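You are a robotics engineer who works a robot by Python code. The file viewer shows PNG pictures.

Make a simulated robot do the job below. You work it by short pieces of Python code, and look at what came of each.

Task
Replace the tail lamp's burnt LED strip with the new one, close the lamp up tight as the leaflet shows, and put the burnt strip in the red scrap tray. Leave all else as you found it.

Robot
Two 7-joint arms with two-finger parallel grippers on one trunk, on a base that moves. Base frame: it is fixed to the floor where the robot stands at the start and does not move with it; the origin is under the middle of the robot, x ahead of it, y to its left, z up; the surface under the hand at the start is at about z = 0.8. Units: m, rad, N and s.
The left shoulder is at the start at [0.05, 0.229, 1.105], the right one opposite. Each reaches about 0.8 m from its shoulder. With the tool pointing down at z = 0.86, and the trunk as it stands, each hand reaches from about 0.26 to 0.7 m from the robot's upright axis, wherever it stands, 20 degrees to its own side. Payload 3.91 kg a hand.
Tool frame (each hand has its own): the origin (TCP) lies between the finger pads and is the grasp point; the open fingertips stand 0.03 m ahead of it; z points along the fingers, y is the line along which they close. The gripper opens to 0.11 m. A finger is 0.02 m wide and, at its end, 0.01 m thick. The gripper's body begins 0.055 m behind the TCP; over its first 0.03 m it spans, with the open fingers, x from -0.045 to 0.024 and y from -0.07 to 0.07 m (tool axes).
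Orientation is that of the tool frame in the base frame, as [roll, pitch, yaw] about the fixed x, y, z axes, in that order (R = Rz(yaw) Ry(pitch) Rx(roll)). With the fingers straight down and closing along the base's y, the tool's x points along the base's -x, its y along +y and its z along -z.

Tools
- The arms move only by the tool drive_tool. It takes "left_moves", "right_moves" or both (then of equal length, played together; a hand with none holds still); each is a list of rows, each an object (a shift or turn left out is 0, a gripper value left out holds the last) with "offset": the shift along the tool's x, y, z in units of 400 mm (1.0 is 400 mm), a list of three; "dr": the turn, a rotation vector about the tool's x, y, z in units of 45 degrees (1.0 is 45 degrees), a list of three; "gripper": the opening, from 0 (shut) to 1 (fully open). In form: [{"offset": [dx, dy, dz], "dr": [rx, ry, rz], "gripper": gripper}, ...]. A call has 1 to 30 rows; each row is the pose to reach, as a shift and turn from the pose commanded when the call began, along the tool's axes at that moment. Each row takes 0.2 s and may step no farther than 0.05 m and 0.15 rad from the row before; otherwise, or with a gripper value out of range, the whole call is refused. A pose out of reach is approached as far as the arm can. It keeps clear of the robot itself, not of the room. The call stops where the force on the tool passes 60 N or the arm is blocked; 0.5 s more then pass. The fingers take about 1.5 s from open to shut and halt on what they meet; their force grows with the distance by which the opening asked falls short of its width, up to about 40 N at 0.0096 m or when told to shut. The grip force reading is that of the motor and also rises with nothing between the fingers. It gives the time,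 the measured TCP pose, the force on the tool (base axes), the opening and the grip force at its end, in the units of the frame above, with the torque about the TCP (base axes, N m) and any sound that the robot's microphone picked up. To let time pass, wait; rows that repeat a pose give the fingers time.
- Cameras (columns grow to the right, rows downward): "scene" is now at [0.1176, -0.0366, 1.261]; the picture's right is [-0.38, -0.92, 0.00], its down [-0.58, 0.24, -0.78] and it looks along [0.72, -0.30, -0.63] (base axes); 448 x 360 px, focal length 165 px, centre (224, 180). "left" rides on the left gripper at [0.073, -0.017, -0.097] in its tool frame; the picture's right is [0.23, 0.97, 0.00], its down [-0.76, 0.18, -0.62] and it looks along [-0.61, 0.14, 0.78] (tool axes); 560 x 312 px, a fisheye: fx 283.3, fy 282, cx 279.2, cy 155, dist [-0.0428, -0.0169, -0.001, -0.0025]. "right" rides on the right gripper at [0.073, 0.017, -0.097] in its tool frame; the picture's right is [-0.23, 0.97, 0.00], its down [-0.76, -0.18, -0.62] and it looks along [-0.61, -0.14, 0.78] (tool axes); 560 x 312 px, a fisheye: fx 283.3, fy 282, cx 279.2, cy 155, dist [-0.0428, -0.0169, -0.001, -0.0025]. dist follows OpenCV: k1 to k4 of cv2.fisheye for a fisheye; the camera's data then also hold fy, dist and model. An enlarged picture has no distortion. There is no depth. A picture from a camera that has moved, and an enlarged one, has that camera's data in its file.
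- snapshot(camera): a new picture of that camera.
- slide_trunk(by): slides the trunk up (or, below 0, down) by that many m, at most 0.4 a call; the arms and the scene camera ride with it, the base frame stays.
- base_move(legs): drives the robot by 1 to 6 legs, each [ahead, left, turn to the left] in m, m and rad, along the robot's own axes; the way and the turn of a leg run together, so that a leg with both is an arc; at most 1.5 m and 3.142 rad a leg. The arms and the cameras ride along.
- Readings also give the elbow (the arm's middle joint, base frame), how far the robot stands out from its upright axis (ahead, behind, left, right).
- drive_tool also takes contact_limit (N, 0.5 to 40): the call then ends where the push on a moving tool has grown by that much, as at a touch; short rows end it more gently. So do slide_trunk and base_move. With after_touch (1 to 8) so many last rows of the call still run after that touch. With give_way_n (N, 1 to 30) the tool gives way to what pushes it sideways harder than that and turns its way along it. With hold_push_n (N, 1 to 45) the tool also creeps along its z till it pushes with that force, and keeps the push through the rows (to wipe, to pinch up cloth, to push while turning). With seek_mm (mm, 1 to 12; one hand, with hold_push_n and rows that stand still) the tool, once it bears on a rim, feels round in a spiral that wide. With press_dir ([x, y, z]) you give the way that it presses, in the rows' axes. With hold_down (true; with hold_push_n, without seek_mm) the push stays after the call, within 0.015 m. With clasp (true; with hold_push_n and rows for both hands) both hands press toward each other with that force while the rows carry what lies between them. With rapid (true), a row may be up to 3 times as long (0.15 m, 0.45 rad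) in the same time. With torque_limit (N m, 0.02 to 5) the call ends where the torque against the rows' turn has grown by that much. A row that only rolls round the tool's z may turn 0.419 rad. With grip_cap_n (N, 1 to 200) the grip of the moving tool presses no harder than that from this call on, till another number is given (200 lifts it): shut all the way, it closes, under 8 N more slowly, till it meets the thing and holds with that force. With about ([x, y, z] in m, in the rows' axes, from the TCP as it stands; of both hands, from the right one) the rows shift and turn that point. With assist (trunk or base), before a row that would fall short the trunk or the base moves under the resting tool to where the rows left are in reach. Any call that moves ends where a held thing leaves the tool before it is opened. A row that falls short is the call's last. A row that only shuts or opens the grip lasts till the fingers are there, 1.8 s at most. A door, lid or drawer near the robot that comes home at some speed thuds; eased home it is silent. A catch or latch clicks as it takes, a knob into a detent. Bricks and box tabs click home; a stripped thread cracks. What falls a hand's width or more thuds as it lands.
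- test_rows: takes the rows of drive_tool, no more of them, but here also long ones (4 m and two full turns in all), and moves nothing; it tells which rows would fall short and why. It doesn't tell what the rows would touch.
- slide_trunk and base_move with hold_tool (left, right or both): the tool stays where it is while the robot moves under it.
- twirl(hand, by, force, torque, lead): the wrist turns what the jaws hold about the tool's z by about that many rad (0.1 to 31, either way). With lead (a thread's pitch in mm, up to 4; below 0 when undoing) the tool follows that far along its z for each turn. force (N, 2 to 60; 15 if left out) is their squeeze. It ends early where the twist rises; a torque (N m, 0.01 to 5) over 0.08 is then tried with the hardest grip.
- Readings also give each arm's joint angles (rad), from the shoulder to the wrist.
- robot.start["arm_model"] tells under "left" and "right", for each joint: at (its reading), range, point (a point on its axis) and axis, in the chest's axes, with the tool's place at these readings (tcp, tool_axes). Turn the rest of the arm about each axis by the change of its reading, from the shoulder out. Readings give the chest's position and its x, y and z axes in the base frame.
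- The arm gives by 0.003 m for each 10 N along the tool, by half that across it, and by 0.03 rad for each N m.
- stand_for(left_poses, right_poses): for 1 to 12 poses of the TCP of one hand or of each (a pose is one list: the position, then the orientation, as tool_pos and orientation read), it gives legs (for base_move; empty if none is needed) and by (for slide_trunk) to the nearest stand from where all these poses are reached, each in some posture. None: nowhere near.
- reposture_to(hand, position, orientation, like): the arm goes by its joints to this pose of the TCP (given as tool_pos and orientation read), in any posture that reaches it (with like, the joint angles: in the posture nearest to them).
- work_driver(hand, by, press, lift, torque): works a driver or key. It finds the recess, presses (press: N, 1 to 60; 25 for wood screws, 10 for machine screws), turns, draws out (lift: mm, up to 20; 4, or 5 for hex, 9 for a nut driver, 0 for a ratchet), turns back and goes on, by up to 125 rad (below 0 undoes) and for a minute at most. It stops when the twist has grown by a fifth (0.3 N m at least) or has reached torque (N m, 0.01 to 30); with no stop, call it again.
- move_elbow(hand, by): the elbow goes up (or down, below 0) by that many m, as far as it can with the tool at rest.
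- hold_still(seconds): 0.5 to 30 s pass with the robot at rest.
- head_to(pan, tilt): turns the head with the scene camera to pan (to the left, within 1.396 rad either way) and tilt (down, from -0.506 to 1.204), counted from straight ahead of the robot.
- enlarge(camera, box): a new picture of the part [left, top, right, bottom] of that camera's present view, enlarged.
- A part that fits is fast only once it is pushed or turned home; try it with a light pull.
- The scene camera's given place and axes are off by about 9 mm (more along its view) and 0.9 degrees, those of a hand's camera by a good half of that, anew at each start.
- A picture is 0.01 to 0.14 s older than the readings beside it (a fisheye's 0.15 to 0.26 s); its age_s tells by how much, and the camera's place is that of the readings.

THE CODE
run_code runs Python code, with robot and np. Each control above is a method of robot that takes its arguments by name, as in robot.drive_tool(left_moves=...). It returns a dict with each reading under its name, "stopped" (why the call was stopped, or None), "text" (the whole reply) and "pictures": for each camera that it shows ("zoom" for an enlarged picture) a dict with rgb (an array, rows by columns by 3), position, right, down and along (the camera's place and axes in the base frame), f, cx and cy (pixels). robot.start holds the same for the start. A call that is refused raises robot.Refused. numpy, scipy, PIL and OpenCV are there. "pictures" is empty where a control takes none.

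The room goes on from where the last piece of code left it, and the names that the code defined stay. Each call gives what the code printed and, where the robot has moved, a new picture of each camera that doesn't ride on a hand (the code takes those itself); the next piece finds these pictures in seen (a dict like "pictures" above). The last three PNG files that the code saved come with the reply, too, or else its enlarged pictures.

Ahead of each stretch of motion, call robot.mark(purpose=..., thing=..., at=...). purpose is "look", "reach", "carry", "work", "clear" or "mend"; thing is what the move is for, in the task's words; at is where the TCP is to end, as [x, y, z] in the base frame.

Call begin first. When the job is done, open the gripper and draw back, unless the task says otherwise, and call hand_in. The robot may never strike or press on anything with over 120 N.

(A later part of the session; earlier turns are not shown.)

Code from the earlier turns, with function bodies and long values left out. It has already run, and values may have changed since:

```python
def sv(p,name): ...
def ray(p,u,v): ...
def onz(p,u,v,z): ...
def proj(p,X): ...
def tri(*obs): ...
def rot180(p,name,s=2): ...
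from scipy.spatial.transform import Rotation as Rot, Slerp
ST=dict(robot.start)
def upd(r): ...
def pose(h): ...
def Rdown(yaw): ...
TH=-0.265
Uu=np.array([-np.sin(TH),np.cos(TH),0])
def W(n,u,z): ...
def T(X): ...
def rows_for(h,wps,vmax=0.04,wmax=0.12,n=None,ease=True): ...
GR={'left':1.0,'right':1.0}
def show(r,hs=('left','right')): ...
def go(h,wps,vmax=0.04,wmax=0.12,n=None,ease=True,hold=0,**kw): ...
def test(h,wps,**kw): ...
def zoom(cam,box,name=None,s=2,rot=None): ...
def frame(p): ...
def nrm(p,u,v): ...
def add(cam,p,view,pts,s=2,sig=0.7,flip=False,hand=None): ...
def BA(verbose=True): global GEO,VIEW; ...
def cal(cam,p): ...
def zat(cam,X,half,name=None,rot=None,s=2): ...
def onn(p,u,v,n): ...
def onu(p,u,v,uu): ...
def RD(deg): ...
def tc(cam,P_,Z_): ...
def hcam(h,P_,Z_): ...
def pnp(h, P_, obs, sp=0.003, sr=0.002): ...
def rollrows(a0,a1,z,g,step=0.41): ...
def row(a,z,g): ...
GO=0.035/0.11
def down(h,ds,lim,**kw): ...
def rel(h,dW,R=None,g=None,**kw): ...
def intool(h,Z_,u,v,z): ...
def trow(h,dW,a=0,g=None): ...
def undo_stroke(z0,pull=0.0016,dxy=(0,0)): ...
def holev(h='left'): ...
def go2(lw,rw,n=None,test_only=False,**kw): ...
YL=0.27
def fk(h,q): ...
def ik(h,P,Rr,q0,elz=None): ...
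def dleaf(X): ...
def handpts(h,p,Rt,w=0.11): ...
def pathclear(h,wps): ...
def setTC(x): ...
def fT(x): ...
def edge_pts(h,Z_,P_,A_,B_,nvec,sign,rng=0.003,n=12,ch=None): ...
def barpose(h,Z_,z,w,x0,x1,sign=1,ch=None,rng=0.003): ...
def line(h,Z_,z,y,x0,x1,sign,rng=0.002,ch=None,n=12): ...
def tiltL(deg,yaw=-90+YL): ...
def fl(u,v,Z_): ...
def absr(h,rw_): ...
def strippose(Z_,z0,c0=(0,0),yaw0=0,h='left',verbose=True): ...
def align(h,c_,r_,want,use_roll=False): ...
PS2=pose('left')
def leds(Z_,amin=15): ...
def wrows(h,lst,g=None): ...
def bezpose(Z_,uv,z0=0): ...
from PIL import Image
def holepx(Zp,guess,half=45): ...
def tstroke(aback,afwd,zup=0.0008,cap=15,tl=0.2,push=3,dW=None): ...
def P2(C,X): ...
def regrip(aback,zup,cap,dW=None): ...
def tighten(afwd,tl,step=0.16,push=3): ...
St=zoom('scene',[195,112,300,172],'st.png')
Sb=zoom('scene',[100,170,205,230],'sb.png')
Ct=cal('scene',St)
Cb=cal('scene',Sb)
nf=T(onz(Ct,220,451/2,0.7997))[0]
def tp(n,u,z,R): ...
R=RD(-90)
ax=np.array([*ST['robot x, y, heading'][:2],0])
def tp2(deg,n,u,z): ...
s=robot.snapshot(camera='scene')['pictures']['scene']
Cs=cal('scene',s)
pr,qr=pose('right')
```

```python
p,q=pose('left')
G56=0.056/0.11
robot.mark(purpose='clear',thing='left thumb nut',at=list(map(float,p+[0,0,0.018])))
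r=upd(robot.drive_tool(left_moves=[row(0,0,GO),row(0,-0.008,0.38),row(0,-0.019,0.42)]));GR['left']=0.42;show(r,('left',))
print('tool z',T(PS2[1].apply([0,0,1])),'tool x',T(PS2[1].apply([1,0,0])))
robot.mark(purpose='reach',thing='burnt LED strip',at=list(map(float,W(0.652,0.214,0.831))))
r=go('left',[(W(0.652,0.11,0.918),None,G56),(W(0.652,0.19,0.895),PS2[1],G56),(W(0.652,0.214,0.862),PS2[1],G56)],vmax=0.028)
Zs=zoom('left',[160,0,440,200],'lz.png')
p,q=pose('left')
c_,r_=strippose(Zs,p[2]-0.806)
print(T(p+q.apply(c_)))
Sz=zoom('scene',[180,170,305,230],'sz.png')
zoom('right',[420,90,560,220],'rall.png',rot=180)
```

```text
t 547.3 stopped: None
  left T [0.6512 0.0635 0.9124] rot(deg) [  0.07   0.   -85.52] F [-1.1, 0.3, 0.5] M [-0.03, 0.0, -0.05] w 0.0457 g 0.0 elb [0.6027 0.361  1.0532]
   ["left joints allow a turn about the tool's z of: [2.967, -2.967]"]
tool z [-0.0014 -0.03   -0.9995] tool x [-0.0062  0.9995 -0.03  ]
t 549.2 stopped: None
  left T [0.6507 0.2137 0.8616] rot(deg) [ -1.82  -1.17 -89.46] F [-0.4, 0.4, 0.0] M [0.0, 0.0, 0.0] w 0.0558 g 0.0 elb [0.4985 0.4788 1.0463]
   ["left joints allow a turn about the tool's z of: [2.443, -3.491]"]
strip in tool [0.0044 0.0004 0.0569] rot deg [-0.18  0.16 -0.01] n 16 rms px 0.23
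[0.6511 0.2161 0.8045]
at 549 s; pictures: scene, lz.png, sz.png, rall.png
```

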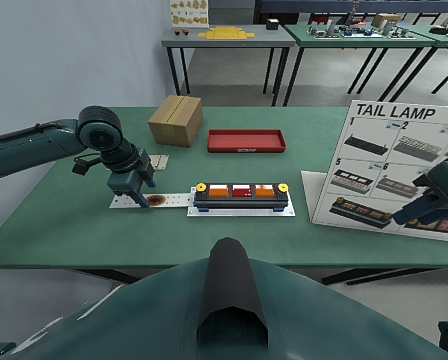

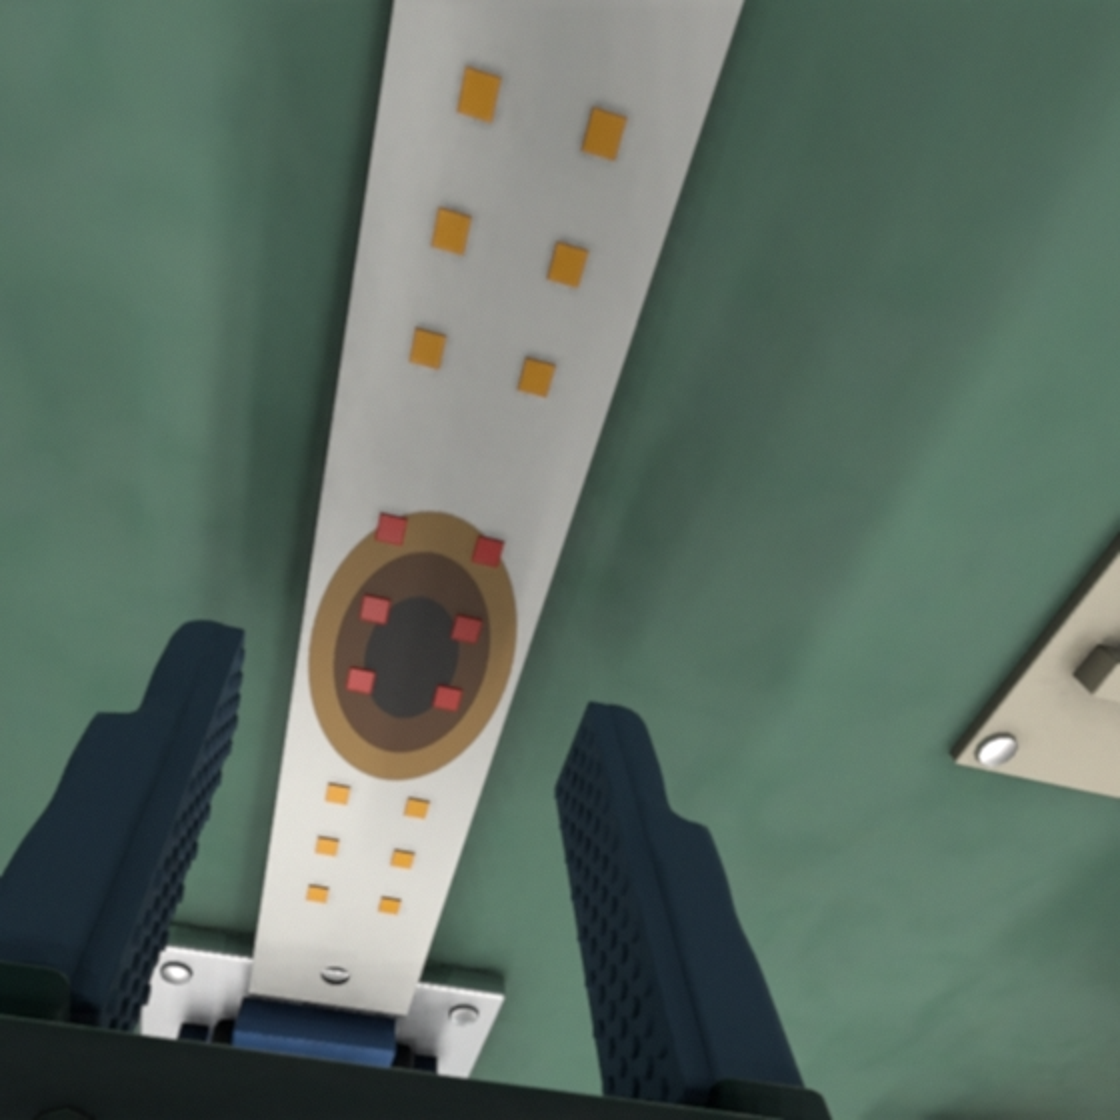

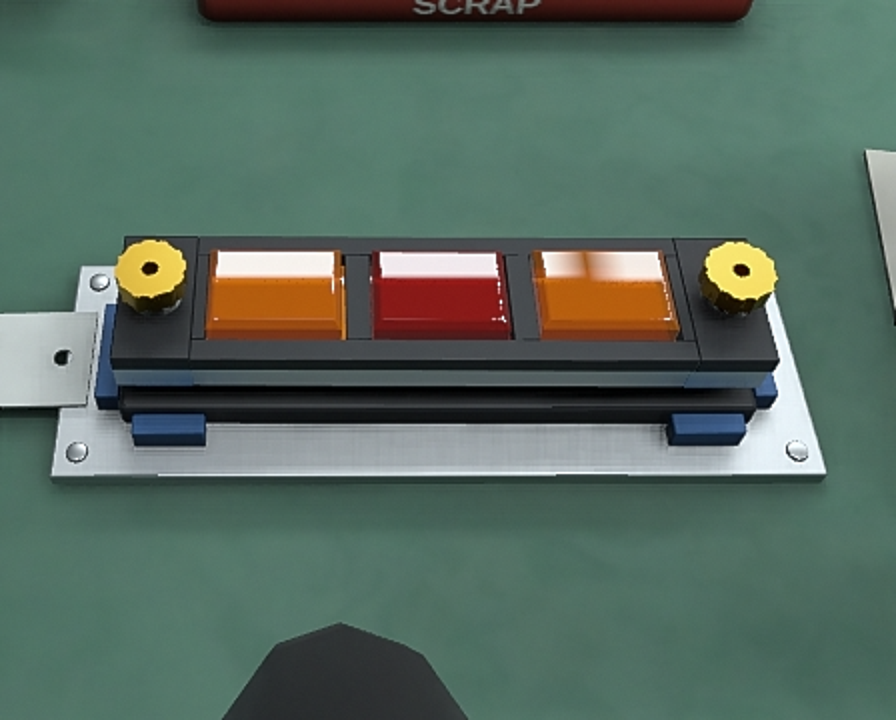

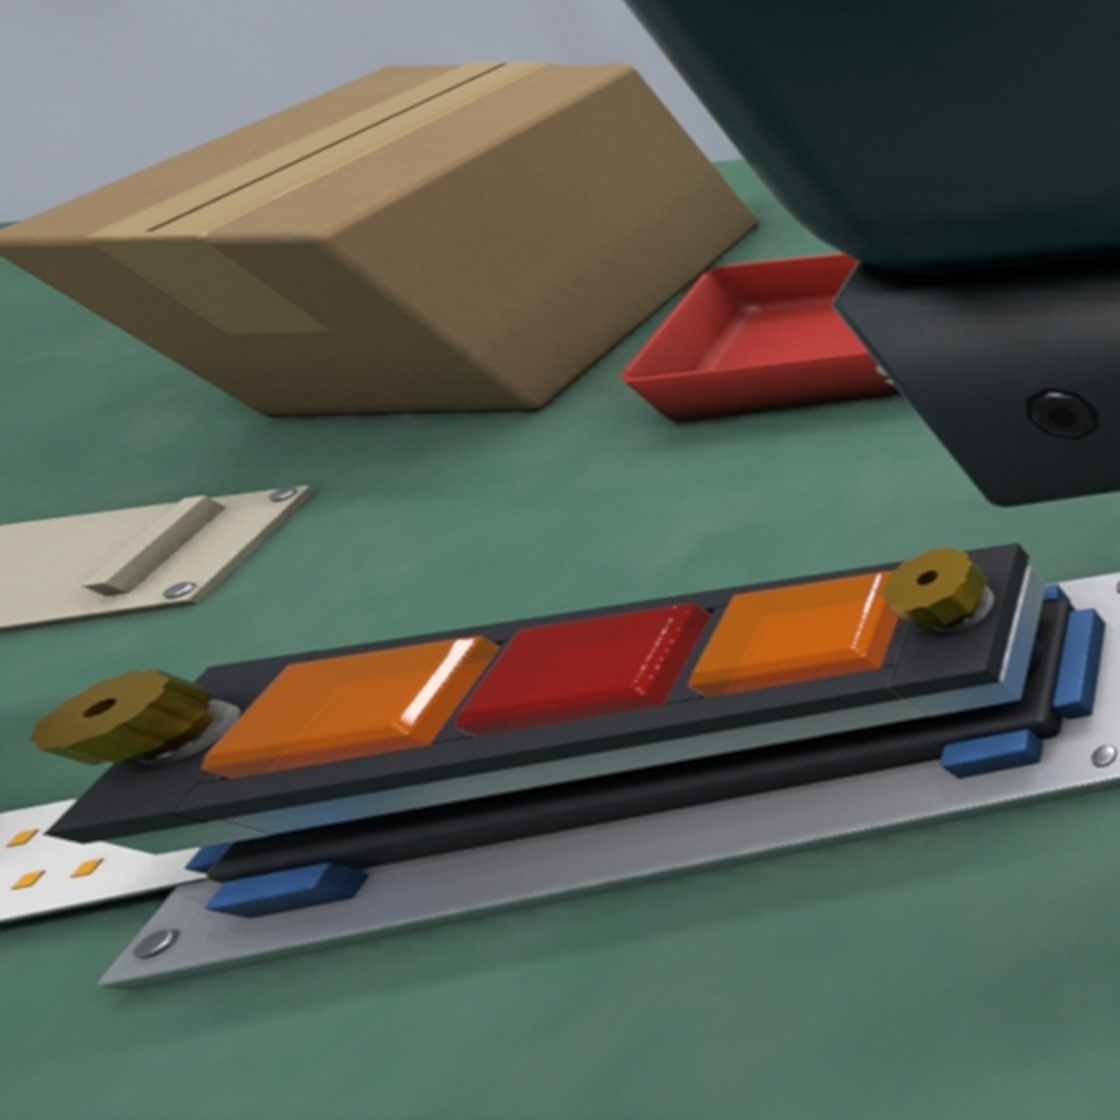

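```python
Ra=zoom('right',[420,90,560,220])
for a,b in [((150,268),(100,707)),((741,270),(928,577))]:
    X,res=tri((cal('scene',Sz),a[0]/2,a[1]/2),(cal('right',Ra),(1120-b[0])/2,(1120-b[1])/2));print('nut top',T(X),res)
for a,b in [((111,361),(46,832)),((780,362),(993,670))]:
    X,res=tri((cal('scene',Sz),a[0]/2,a[1]/2),(cal('right',Ra),(1120-b[0])/2,(1120-b[1])/2));print('bezel corner',T(X),res)
d=np.array([0.0035,0.0004,0.0305])
rows=[{'offset':[d[0]/0.4*min(1,2*f),d[1]/0.4*min(1,2*f),f*d[2]/0.4],'gripper':G56} for f in (0.15,0.3,0.46,0.62,0.78,0.9,0.96,1.0)]
r=upd(robot.drive_tool(left_moves=rows,contact_limit=3));GR['left']=G56;show(r,('left',))
Zs=zoom('left',[160,0,440,200],'lz.png')
c_,r_=strippose(Zs,0.026)
```

```text
nut top [0.6527 0.0636 0.8732] [array([-0.1,  0.4]), array([-0. ,  0.5])]
nut top [ 0.6527 -0.1529  0.8732] [array([-0.1,  0.4]), array([-0. ,  0.4])]
bezel corner [0.6253 0.0773 0.8544] [array([ 0.1, -0.6]), array([ 0.2, -0.8])]
bezel corner [ 0.6262 -0.1673  0.8526] [array([-0. ,  0.3]), array([-0. ,  0.4])]
t 551.2 stopped: None
  left T [0.6535 0.2146 0.8312] rot(deg) [ -1.78  -0.99 -89.46] F [-0.5, -0.2, 0.2] M [-0.01, -0.01, 0.02] w 0.0558 g 0.0 elb [0.4975 0.4805 1.0339]
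   ["left joints allow a turn about the tool's z of: [2.443, -3.491]"]
strip in tool [-0.0008 -0.0006  0.0261] rot deg [-0.07 -0.01  0.09] n 16 rms px 0.26
at 551 s; pictures: scene, lz.png
```

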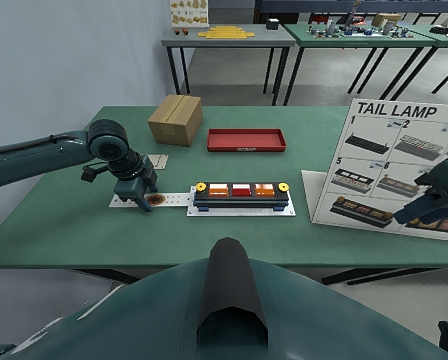

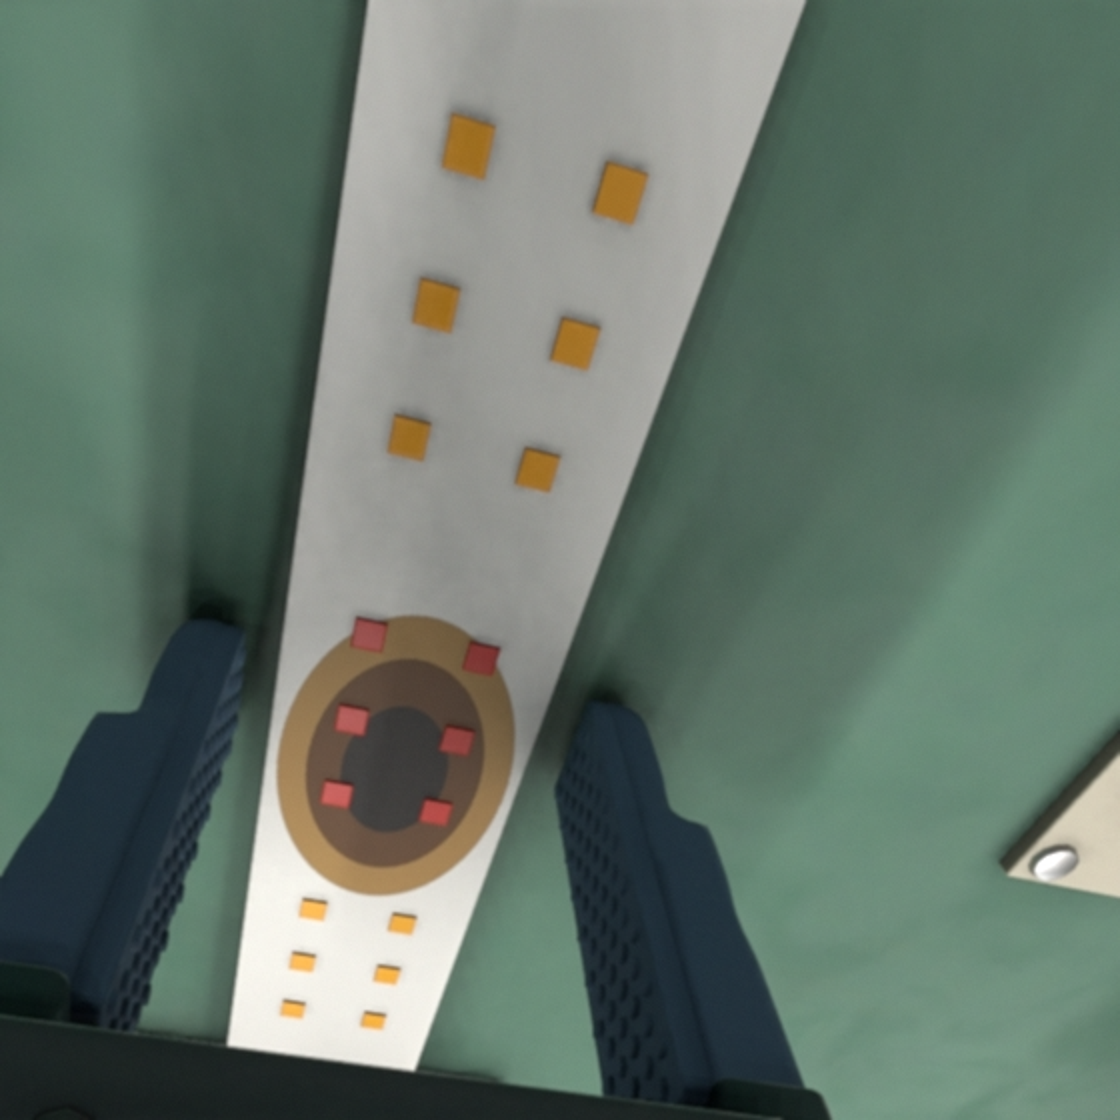

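```python
r=upd(robot.drive_tool(left_moves=[row(0,0,0.0)],grip_cap_n=16));GR['left']=0.0;show(r,('left',))
Zs=zoom('left',[160,0,440,200]);c0_,r0_=strippose(Zs,0.026)
if 0.038<ST['left_width']<0.047:
    robot.mark(purpose='carry',thing='burnt LED strip',at=list(map(float,W(0.916,-0.078,0.832))))
    r=go('left',[(W(0.653,0.217,0.86),None,None),(W(0.675,0.225,0.945),RD(-82),None)],vmax=0.022)
    Zs=zoom('left',[160,0,440,200],'lz.png');c_,r_=strippose(Zs,0.026)
```

```text
t 552.1 stopped: None
  left T [0.6535 0.2147 0.8311] rot(deg) [ -1.78  -0.99 -89.46] F [-0.5, 0.6, 0.4] M [0.0, 0.0, -0.01] w 0.0437 g 12.9 elb [0.4975 0.4805 1.0339]
   ["left joints allow a turn about the tool's z of: [2.443, -3.491]"]
strip in tool [-0.0005 -0.      0.0249] rot deg [-0.16  0.01 -0.43] n 16 rms px 0.24
t 554.0 stopped: None
  left T [0.6747 0.2254 0.945 ] rot(deg) [  0.08   0.1  -82.37] F [-0.4, -0.3, -0.3] M [0.0, -0.02, -0.01] w 0.0436 g 14.9 elb [0.5162 0.4724 1.0771]
   ["left joints allow a turn about the tool's z of: [2.618, -3.316]"]
strip in tool [-0.0005 -0.      0.0249] rot deg [-0.18 -0.   -0.44] n 16 rms px 0.24
at 554 s; pictures: scene, lz.png
```

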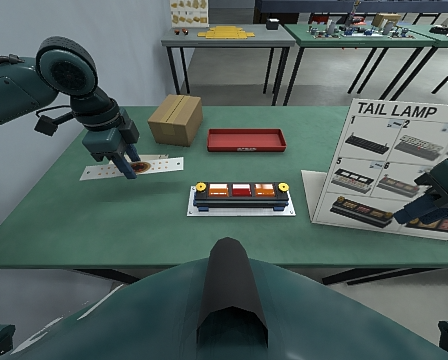

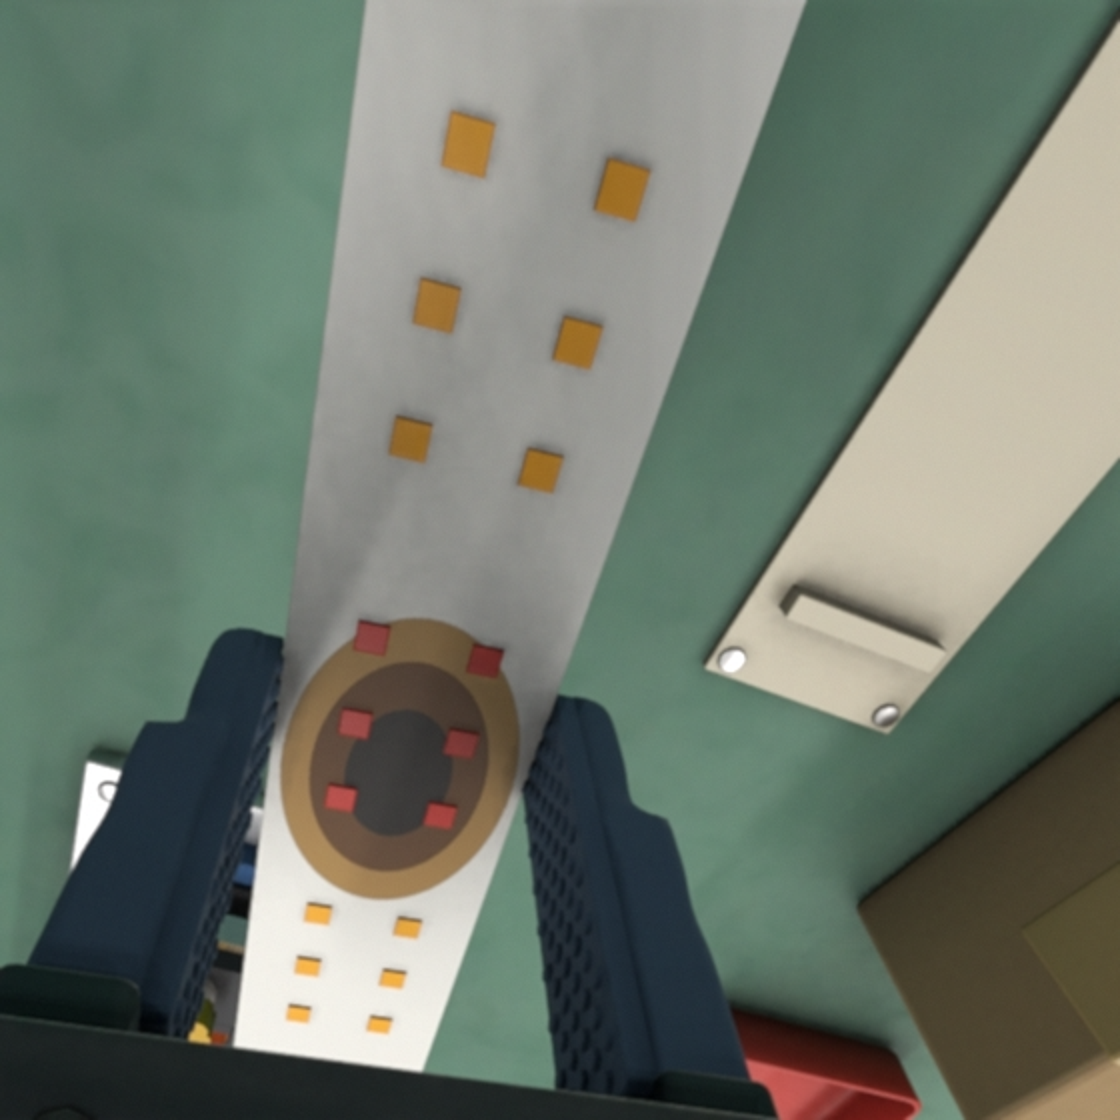

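```python
r=upd(robot.base_move(legs=[[0,0,-0.36]]));show(r);print(ST['robot x, y, heading'])
St=zat('scene',W(0.917,-0.078,0.81),62,'st.png')
Zs=zoom('left',[160,0,440,200],'lz.png');c_,r_=strippose(Zs,0.026)
```

```text
t 555.6 stopped: None
  left T [0.7292 0.0736 0.9449] rot(deg) [   0.08   -0.01 -102.65] F [0.3, 0.9, -0.6] M [-0.01, -0.02, 0.0] w 0.0436 g 15.4 elb [0.6632 0.3592 1.0756]
  right T [ 0.3981 -0.4025  0.9759] rot(deg) [  0.08   0.09 -20.43] F [0.3, -0.7, 0.0] M [0.04, 0.0, 0.01] w 0.0329 g 0.1 elb [ 0.1256 -0.5209  1.1049]
[0.263, -0.0679, -0.622]
strip in tool [-0.0005 -0.      0.0249] rot deg [-0.17  0.04 -0.45] n 16 rms px 0.29
at 556 s; pictures: scene, st.png, lz.png
```

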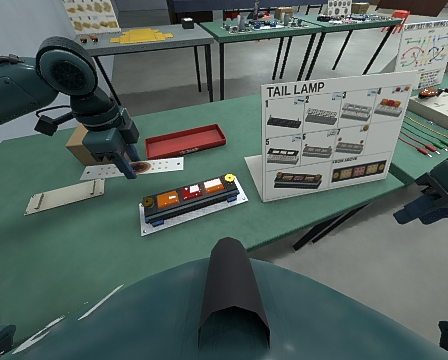

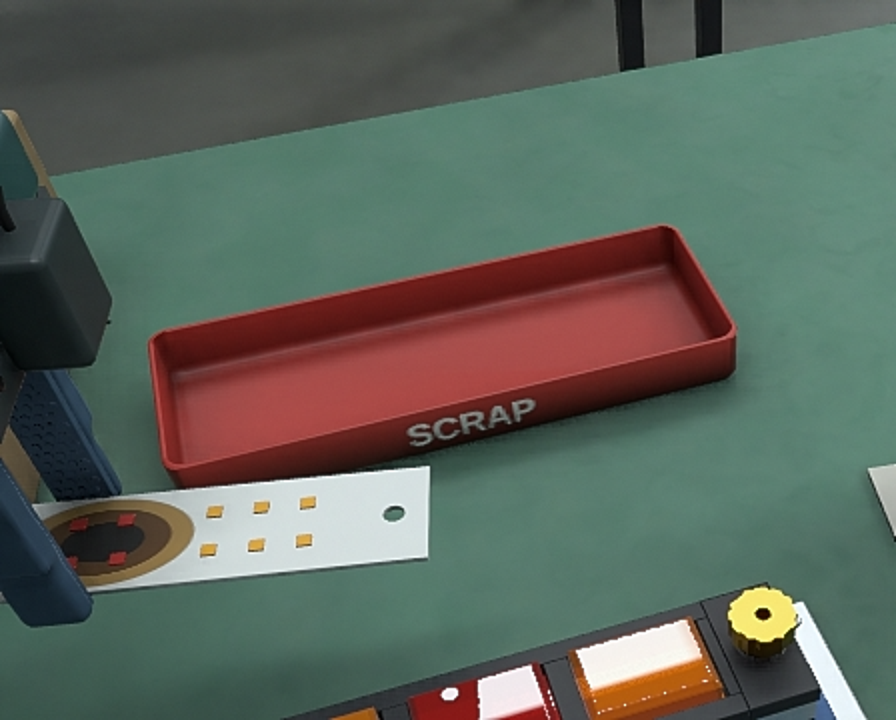

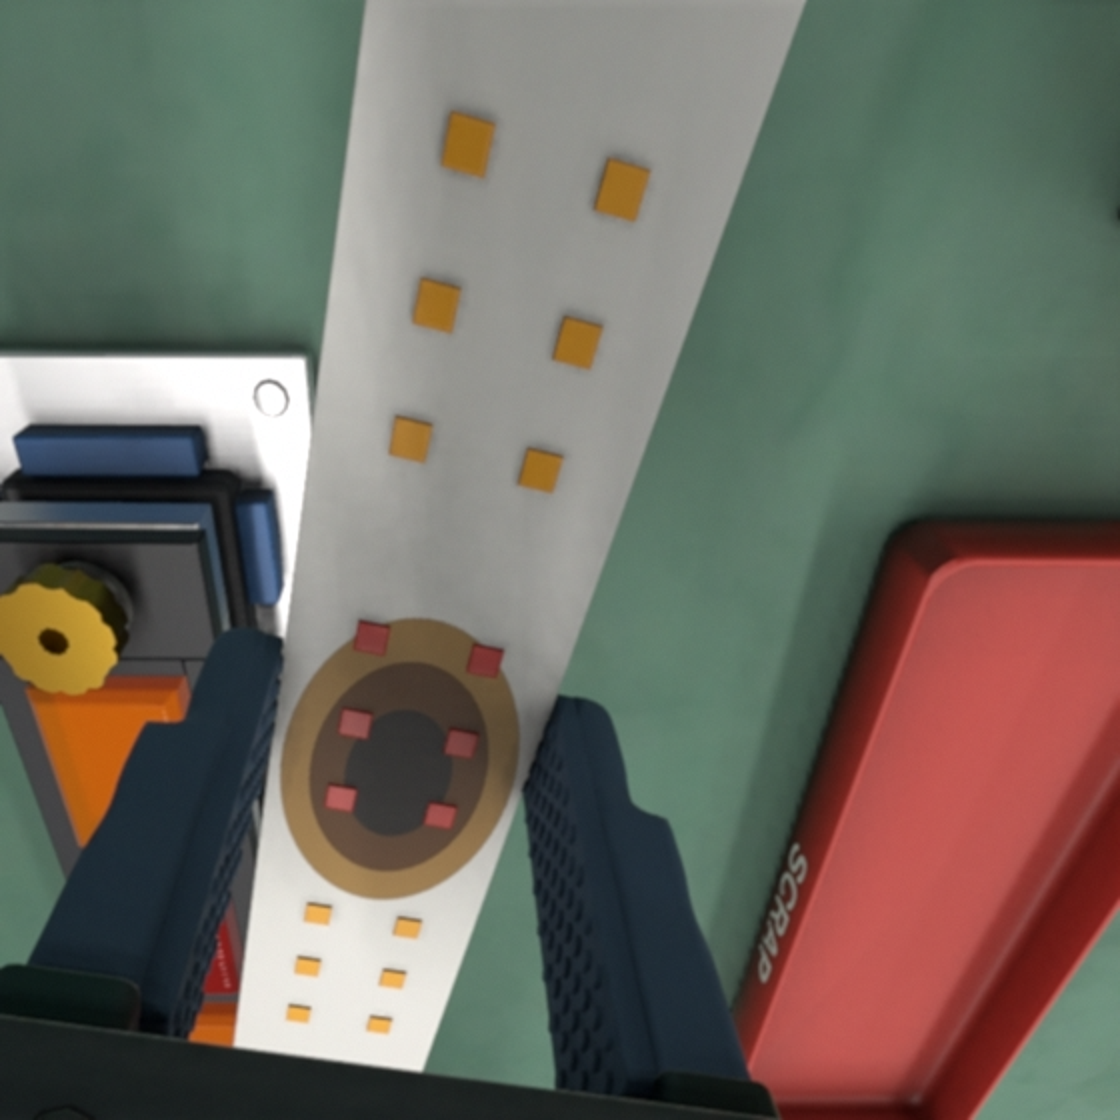

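```python
Ct=cal('scene',St)
print('right nut',T(onz(Ct,763/2,614/2,0.8732)))
cs=[T(onz(Ct,u/2,v/2,0.828)) for u,v in [(146,336),(676,221),(741,332),(167,474)]];print(cs,np.mean(cs,0))
p,q=pose('left');Hc=hcam('left',(p,q),Zs)
print('hand cam: left nut',T(onz(Hc,53/2,641/2,0.8732)),'tray FL rim',T(onz(Hc,925/2,560/2,0.828)),'FR',T(onz(Hc,728/2,1110/2,0.828)))
tgt=W(0.916,-0.078,0.875)
wps=[(W(0.80,0.0,0.94),RD(-96),None),(W(0.89,-0.065,0.91),RD(-90),None),(tgt,RD(-90.2),None)]
print(pathclear('left',wps));test('left',wps+[(W(0.916,-0.078,0.831),None,None)]);
```

```text
right nut [ 0.6531 -0.1534  0.8732]
[array([0.9688, 0.0664, 0.828 ]), array([ 0.9722, -0.2258,  0.828 ]), array([ 0.8658, -0.2255,  0.828 ]), array([0.8601, 0.0639, 0.828 ])] [ 0.9167 -0.0802  0.828 ]
hand cam: left nut [0.6517 0.0645 0.8732] tray FL rim [0.8587 0.066  0.828 ] FR [ 0.8624 -0.1865  0.828 ]
0.194
every row is in reach
at 556 s; pictures: scene
```

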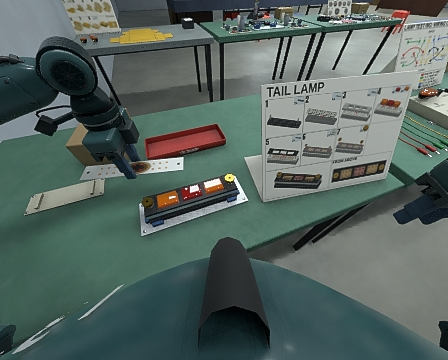

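```python
tgt=W(0.9155,-0.0795,0.868)
wps=[(W(0.80,0.0,0.94),RD(-96),None),(W(0.89,-0.065,0.91),RD(-90),None),(tgt,RD(-89.6),None)]
r=go('left',wps,vmax=0.03)
Zs=zoom('left',[120,0,440,260],'lz.png')
St=zat('scene',W(0.917,-0.078,0.82),62,'st.png')
```

```text
t 558.1 stopped: None
  left T [ 0.9138 -0.0816  0.868 ] rot(deg) [  0.03   0.21 -89.93] F [0.6, 0.7, -0.4] M [-0.01, 0.0, 0.0] w 0.0436 g 15.3 elb [0.7029 0.1338 1.0603]
   ["left joints allow a turn about the tool's z of: [2.269, -3.665]"]
at 558 s; pictures: scene, lz.png, st.png
```

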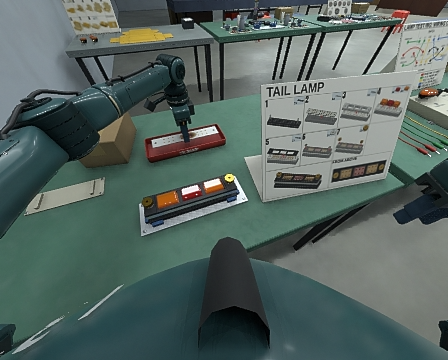

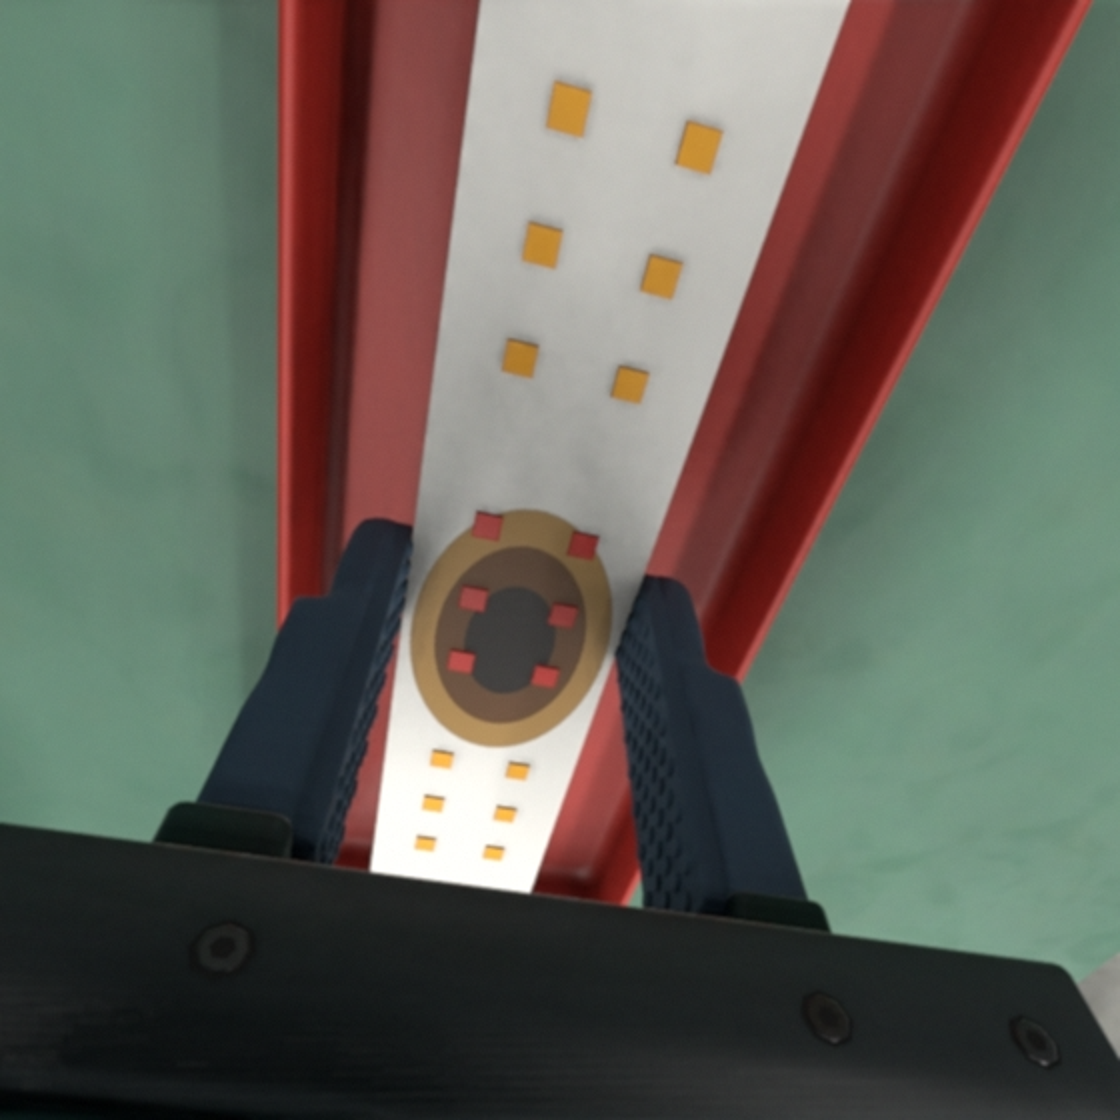

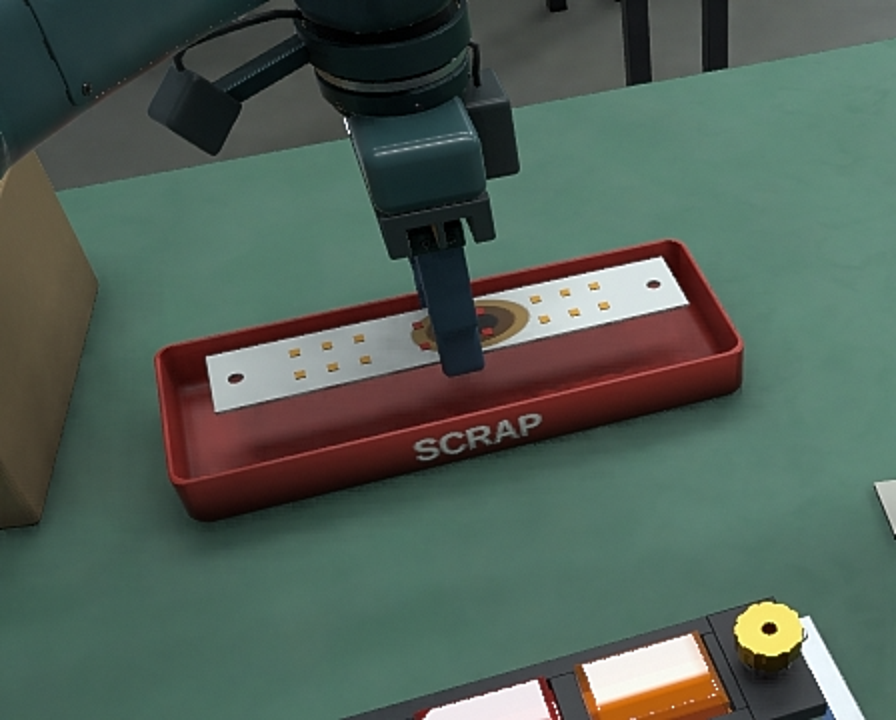

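```python
print([intool('left',Zs,u,v,0.040) for u,v in [(279,10),(278,600),(1088,10),(745,680)]])
Ct=cal('scene',St);print([T(onz(Ct,u/2,v/2,0.842)) for u,v in [(206,355),(662,257),(690,305),(215,411)]])
rows=[trow('left',np.array([0,0,-z])+0.001*Uu*min(1,z/0.01)) for z in (0.005,0.010,0.015,0.020,0.025,0.029,0.032,0.034,0.0355,0.037)]
r=upd(robot.drive_tool(left_moves=rows,contact_limit=2));show(r,('left',))
Zs=zoom('left',[160,0,440,200],'lz.png');c_,r_=strippose(Zs,0.026)
St=zat('scene',W(0.917,-0.078,0.82),62,'st.png')
```

```text
[array([ 0.0783, -0.0504,  0.04  ]), array([-0.021 , -0.0501,  0.04  ]), array([0.1044, 0.0578, 0.04  ]), array([-0.0188,  0.0588,  0.04  ])]
[array([0.9358, 0.0376, 0.842 ]), array([ 0.9364, -0.2025,  0.842 ]), array([ 0.8911, -0.203 ,  0.842 ]), array([0.8912, 0.0374, 0.842 ])]
t 560.5 stopped: stopped in row 10 (left hand): the force on the tool changed by as much as was asked; the commanded pose now lies on the row's line, as far along as the tool got
  left T [ 0.9144 -0.0799  0.8349] rot(deg) [  0.03   0.21 -89.93] F [-0.3, -1.0, -0.1] M [-0.04, -0.02, -0.03] w 0.0436 g 15.5 elb [0.6987 0.1257 1.0425]
   ["left joints allow a turn about the tool's z of: [2.269, -3.84]", "stopped in row 10 (left hand): the force on the tool changed by as much as was asked; the commanded pose now lies on the row's line, as far along as the tool got"]
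strip in tool [-0.0005 -0.      0.0249] rot deg [-0.12  0.   -0.42] n 16 rms px 0.25
at 560 s; pictures: scene, lz.png, st.png
```

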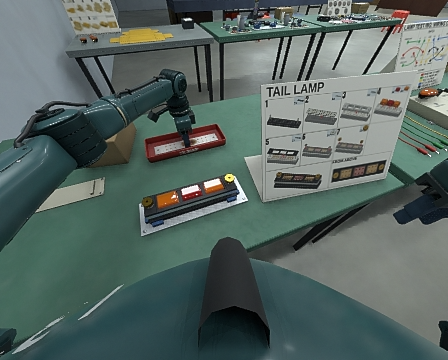

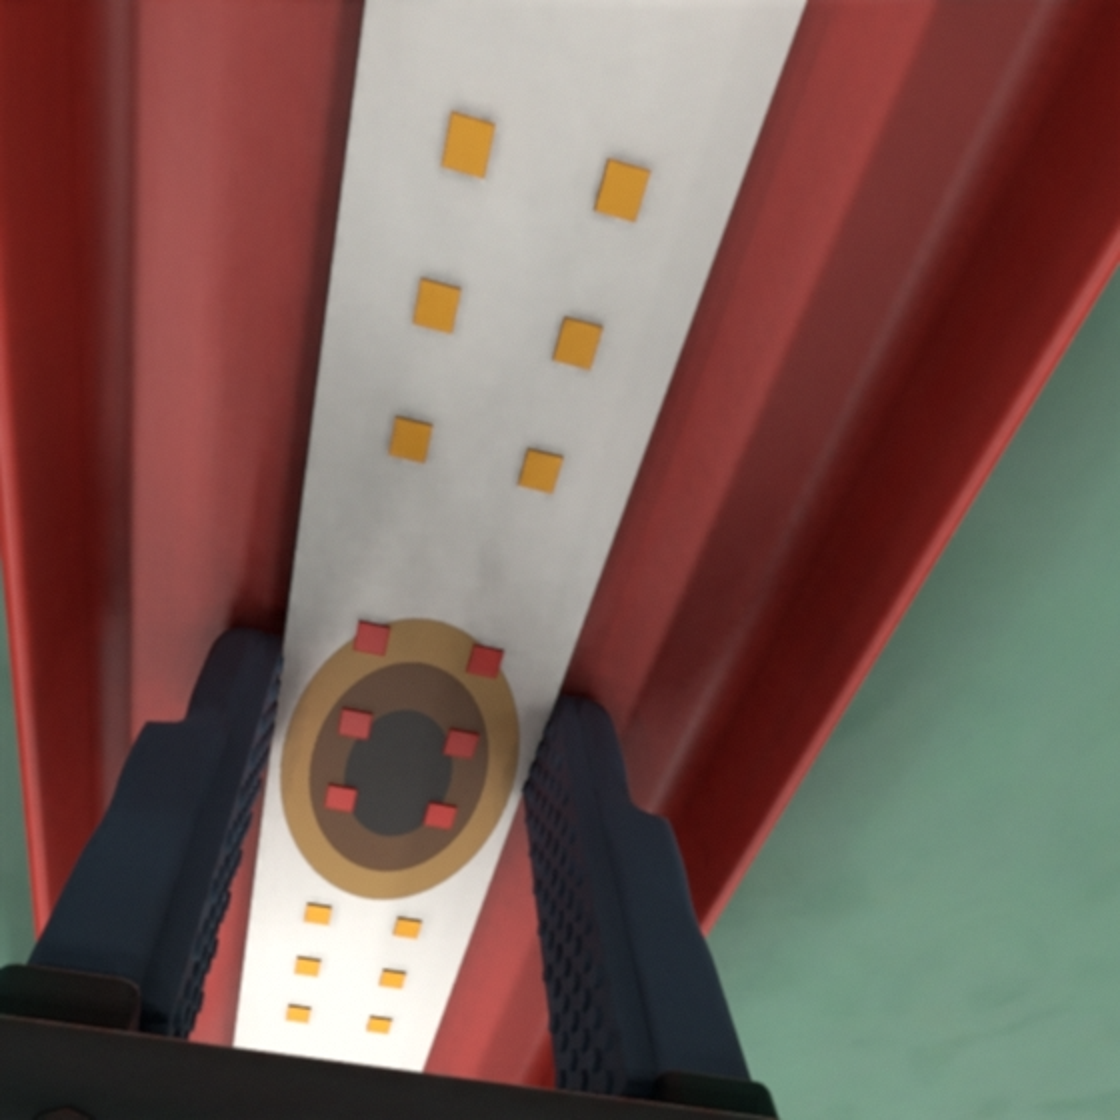

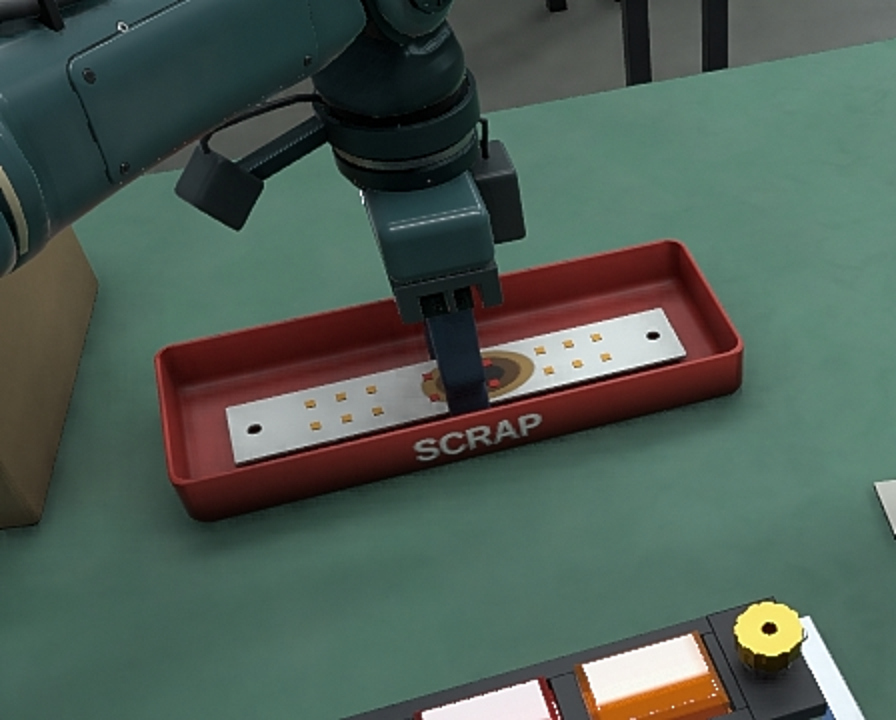

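```python
fin=W(0.62,0.17,1.0)
robot.mark(purpose='clear',thing='burnt LED strip',at=list(map(float,fin)))
g=0.054/0.11
r=upd(robot.drive_tool(left_moves=[row(0,0,g),row(0,-0.006,g),row(0,-0.022,g),row(0,-0.045,g)]));GR['left']=g;show(r,('left',))
St=zat('scene',W(0.917,-0.078,0.82),62,'st.png')
```

```text
t 562.1 stopped: None
  left T [ 0.916  -0.079   0.8786] rot(deg) [  0.09   0.1  -89.64] F [0.0, -0.5, 0.5] M [-0.02, -0.01, 0.0] w 0.0542 g 0.1 elb [0.7025 0.134  1.0661]
   ["left joints allow a turn about the tool's z of: [2.269, -3.665]"]
at 562 s; pictures: scene, st.png
```

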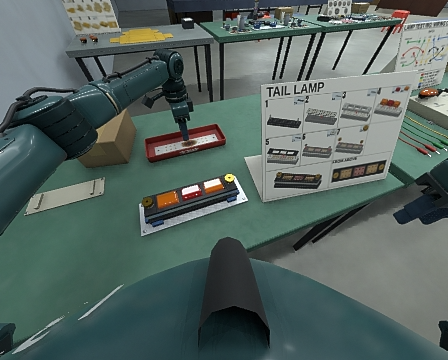

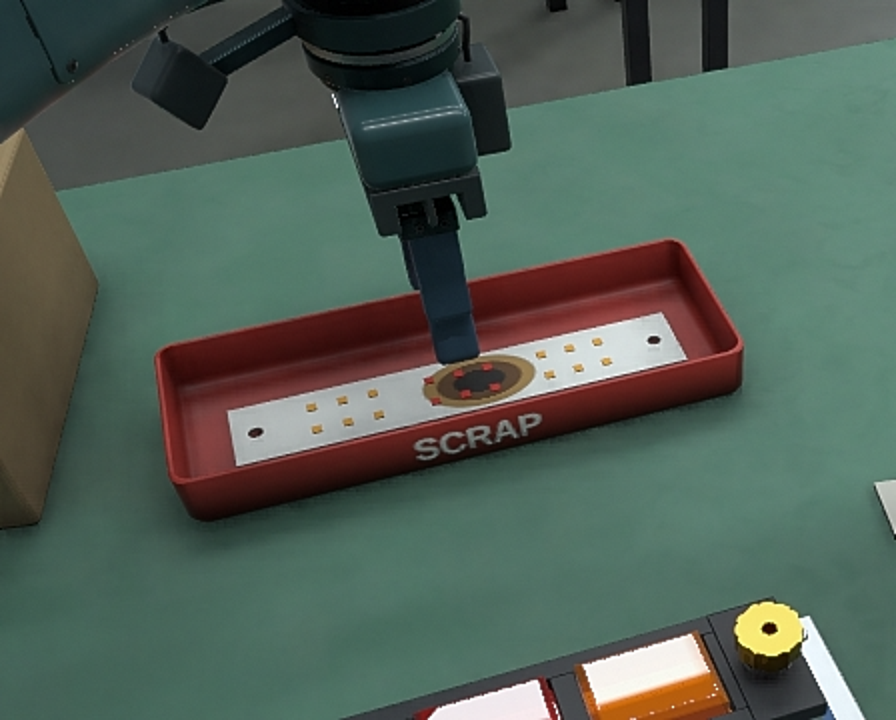

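```python
lw=[(W(0.89,-0.06,0.94),None,0.7),(W(0.78,0.04,0.99),None,1.0),(W(0.66,0.16,1.0),RD(-80),1.0)]
rw=[(None,None,1.0)]
go2(lw,rw,test_only=True)
robot.mark(purpose='clear',thing='burnt LED strip',at=list(map(float,W(0.66,0.16,1.0))))
r=go2(lw,rw)
s=robot.snapshot(camera='scene')['pictures']['scene']
Image.fromarray(s['rgb']).resize((1344,1080),Image.LANCZOS).save('s.png')
zoom('scene',[130,112,260,240],'sz.png')
Zl=zat('left',W(0.652,-0.045,0.85),70,'lz.png')
```

```text
12 every row is in reach
t 565.0 stopped: None
  left T [0.6557 0.161  0.9967] rot(deg) [ -0.33  -0.18 -79.9 ] F [0.7, 0.4, -0.1] M [0.0, -0.01, 0.02] w 0.11 g 0.0 elb [0.5938 0.4422 1.1022]
  right T [ 0.3974 -0.4048  0.9729] rot(deg) [  0.31   0.04 -20.49] F [0.4, -0.3, -0.3] M [0.02, 0.0, 0.01] w 0.1081 g 0.1 elb [ 0.123  -0.5202  1.1052]
   ["left joints allow a turn about the tool's z of: [2.967, -2.967]", "right joints allow a turn about the tool's z of: [2.094, -3.84]"]
at 565 s; pictures: scene, s.png, sz.png, lz.png
```

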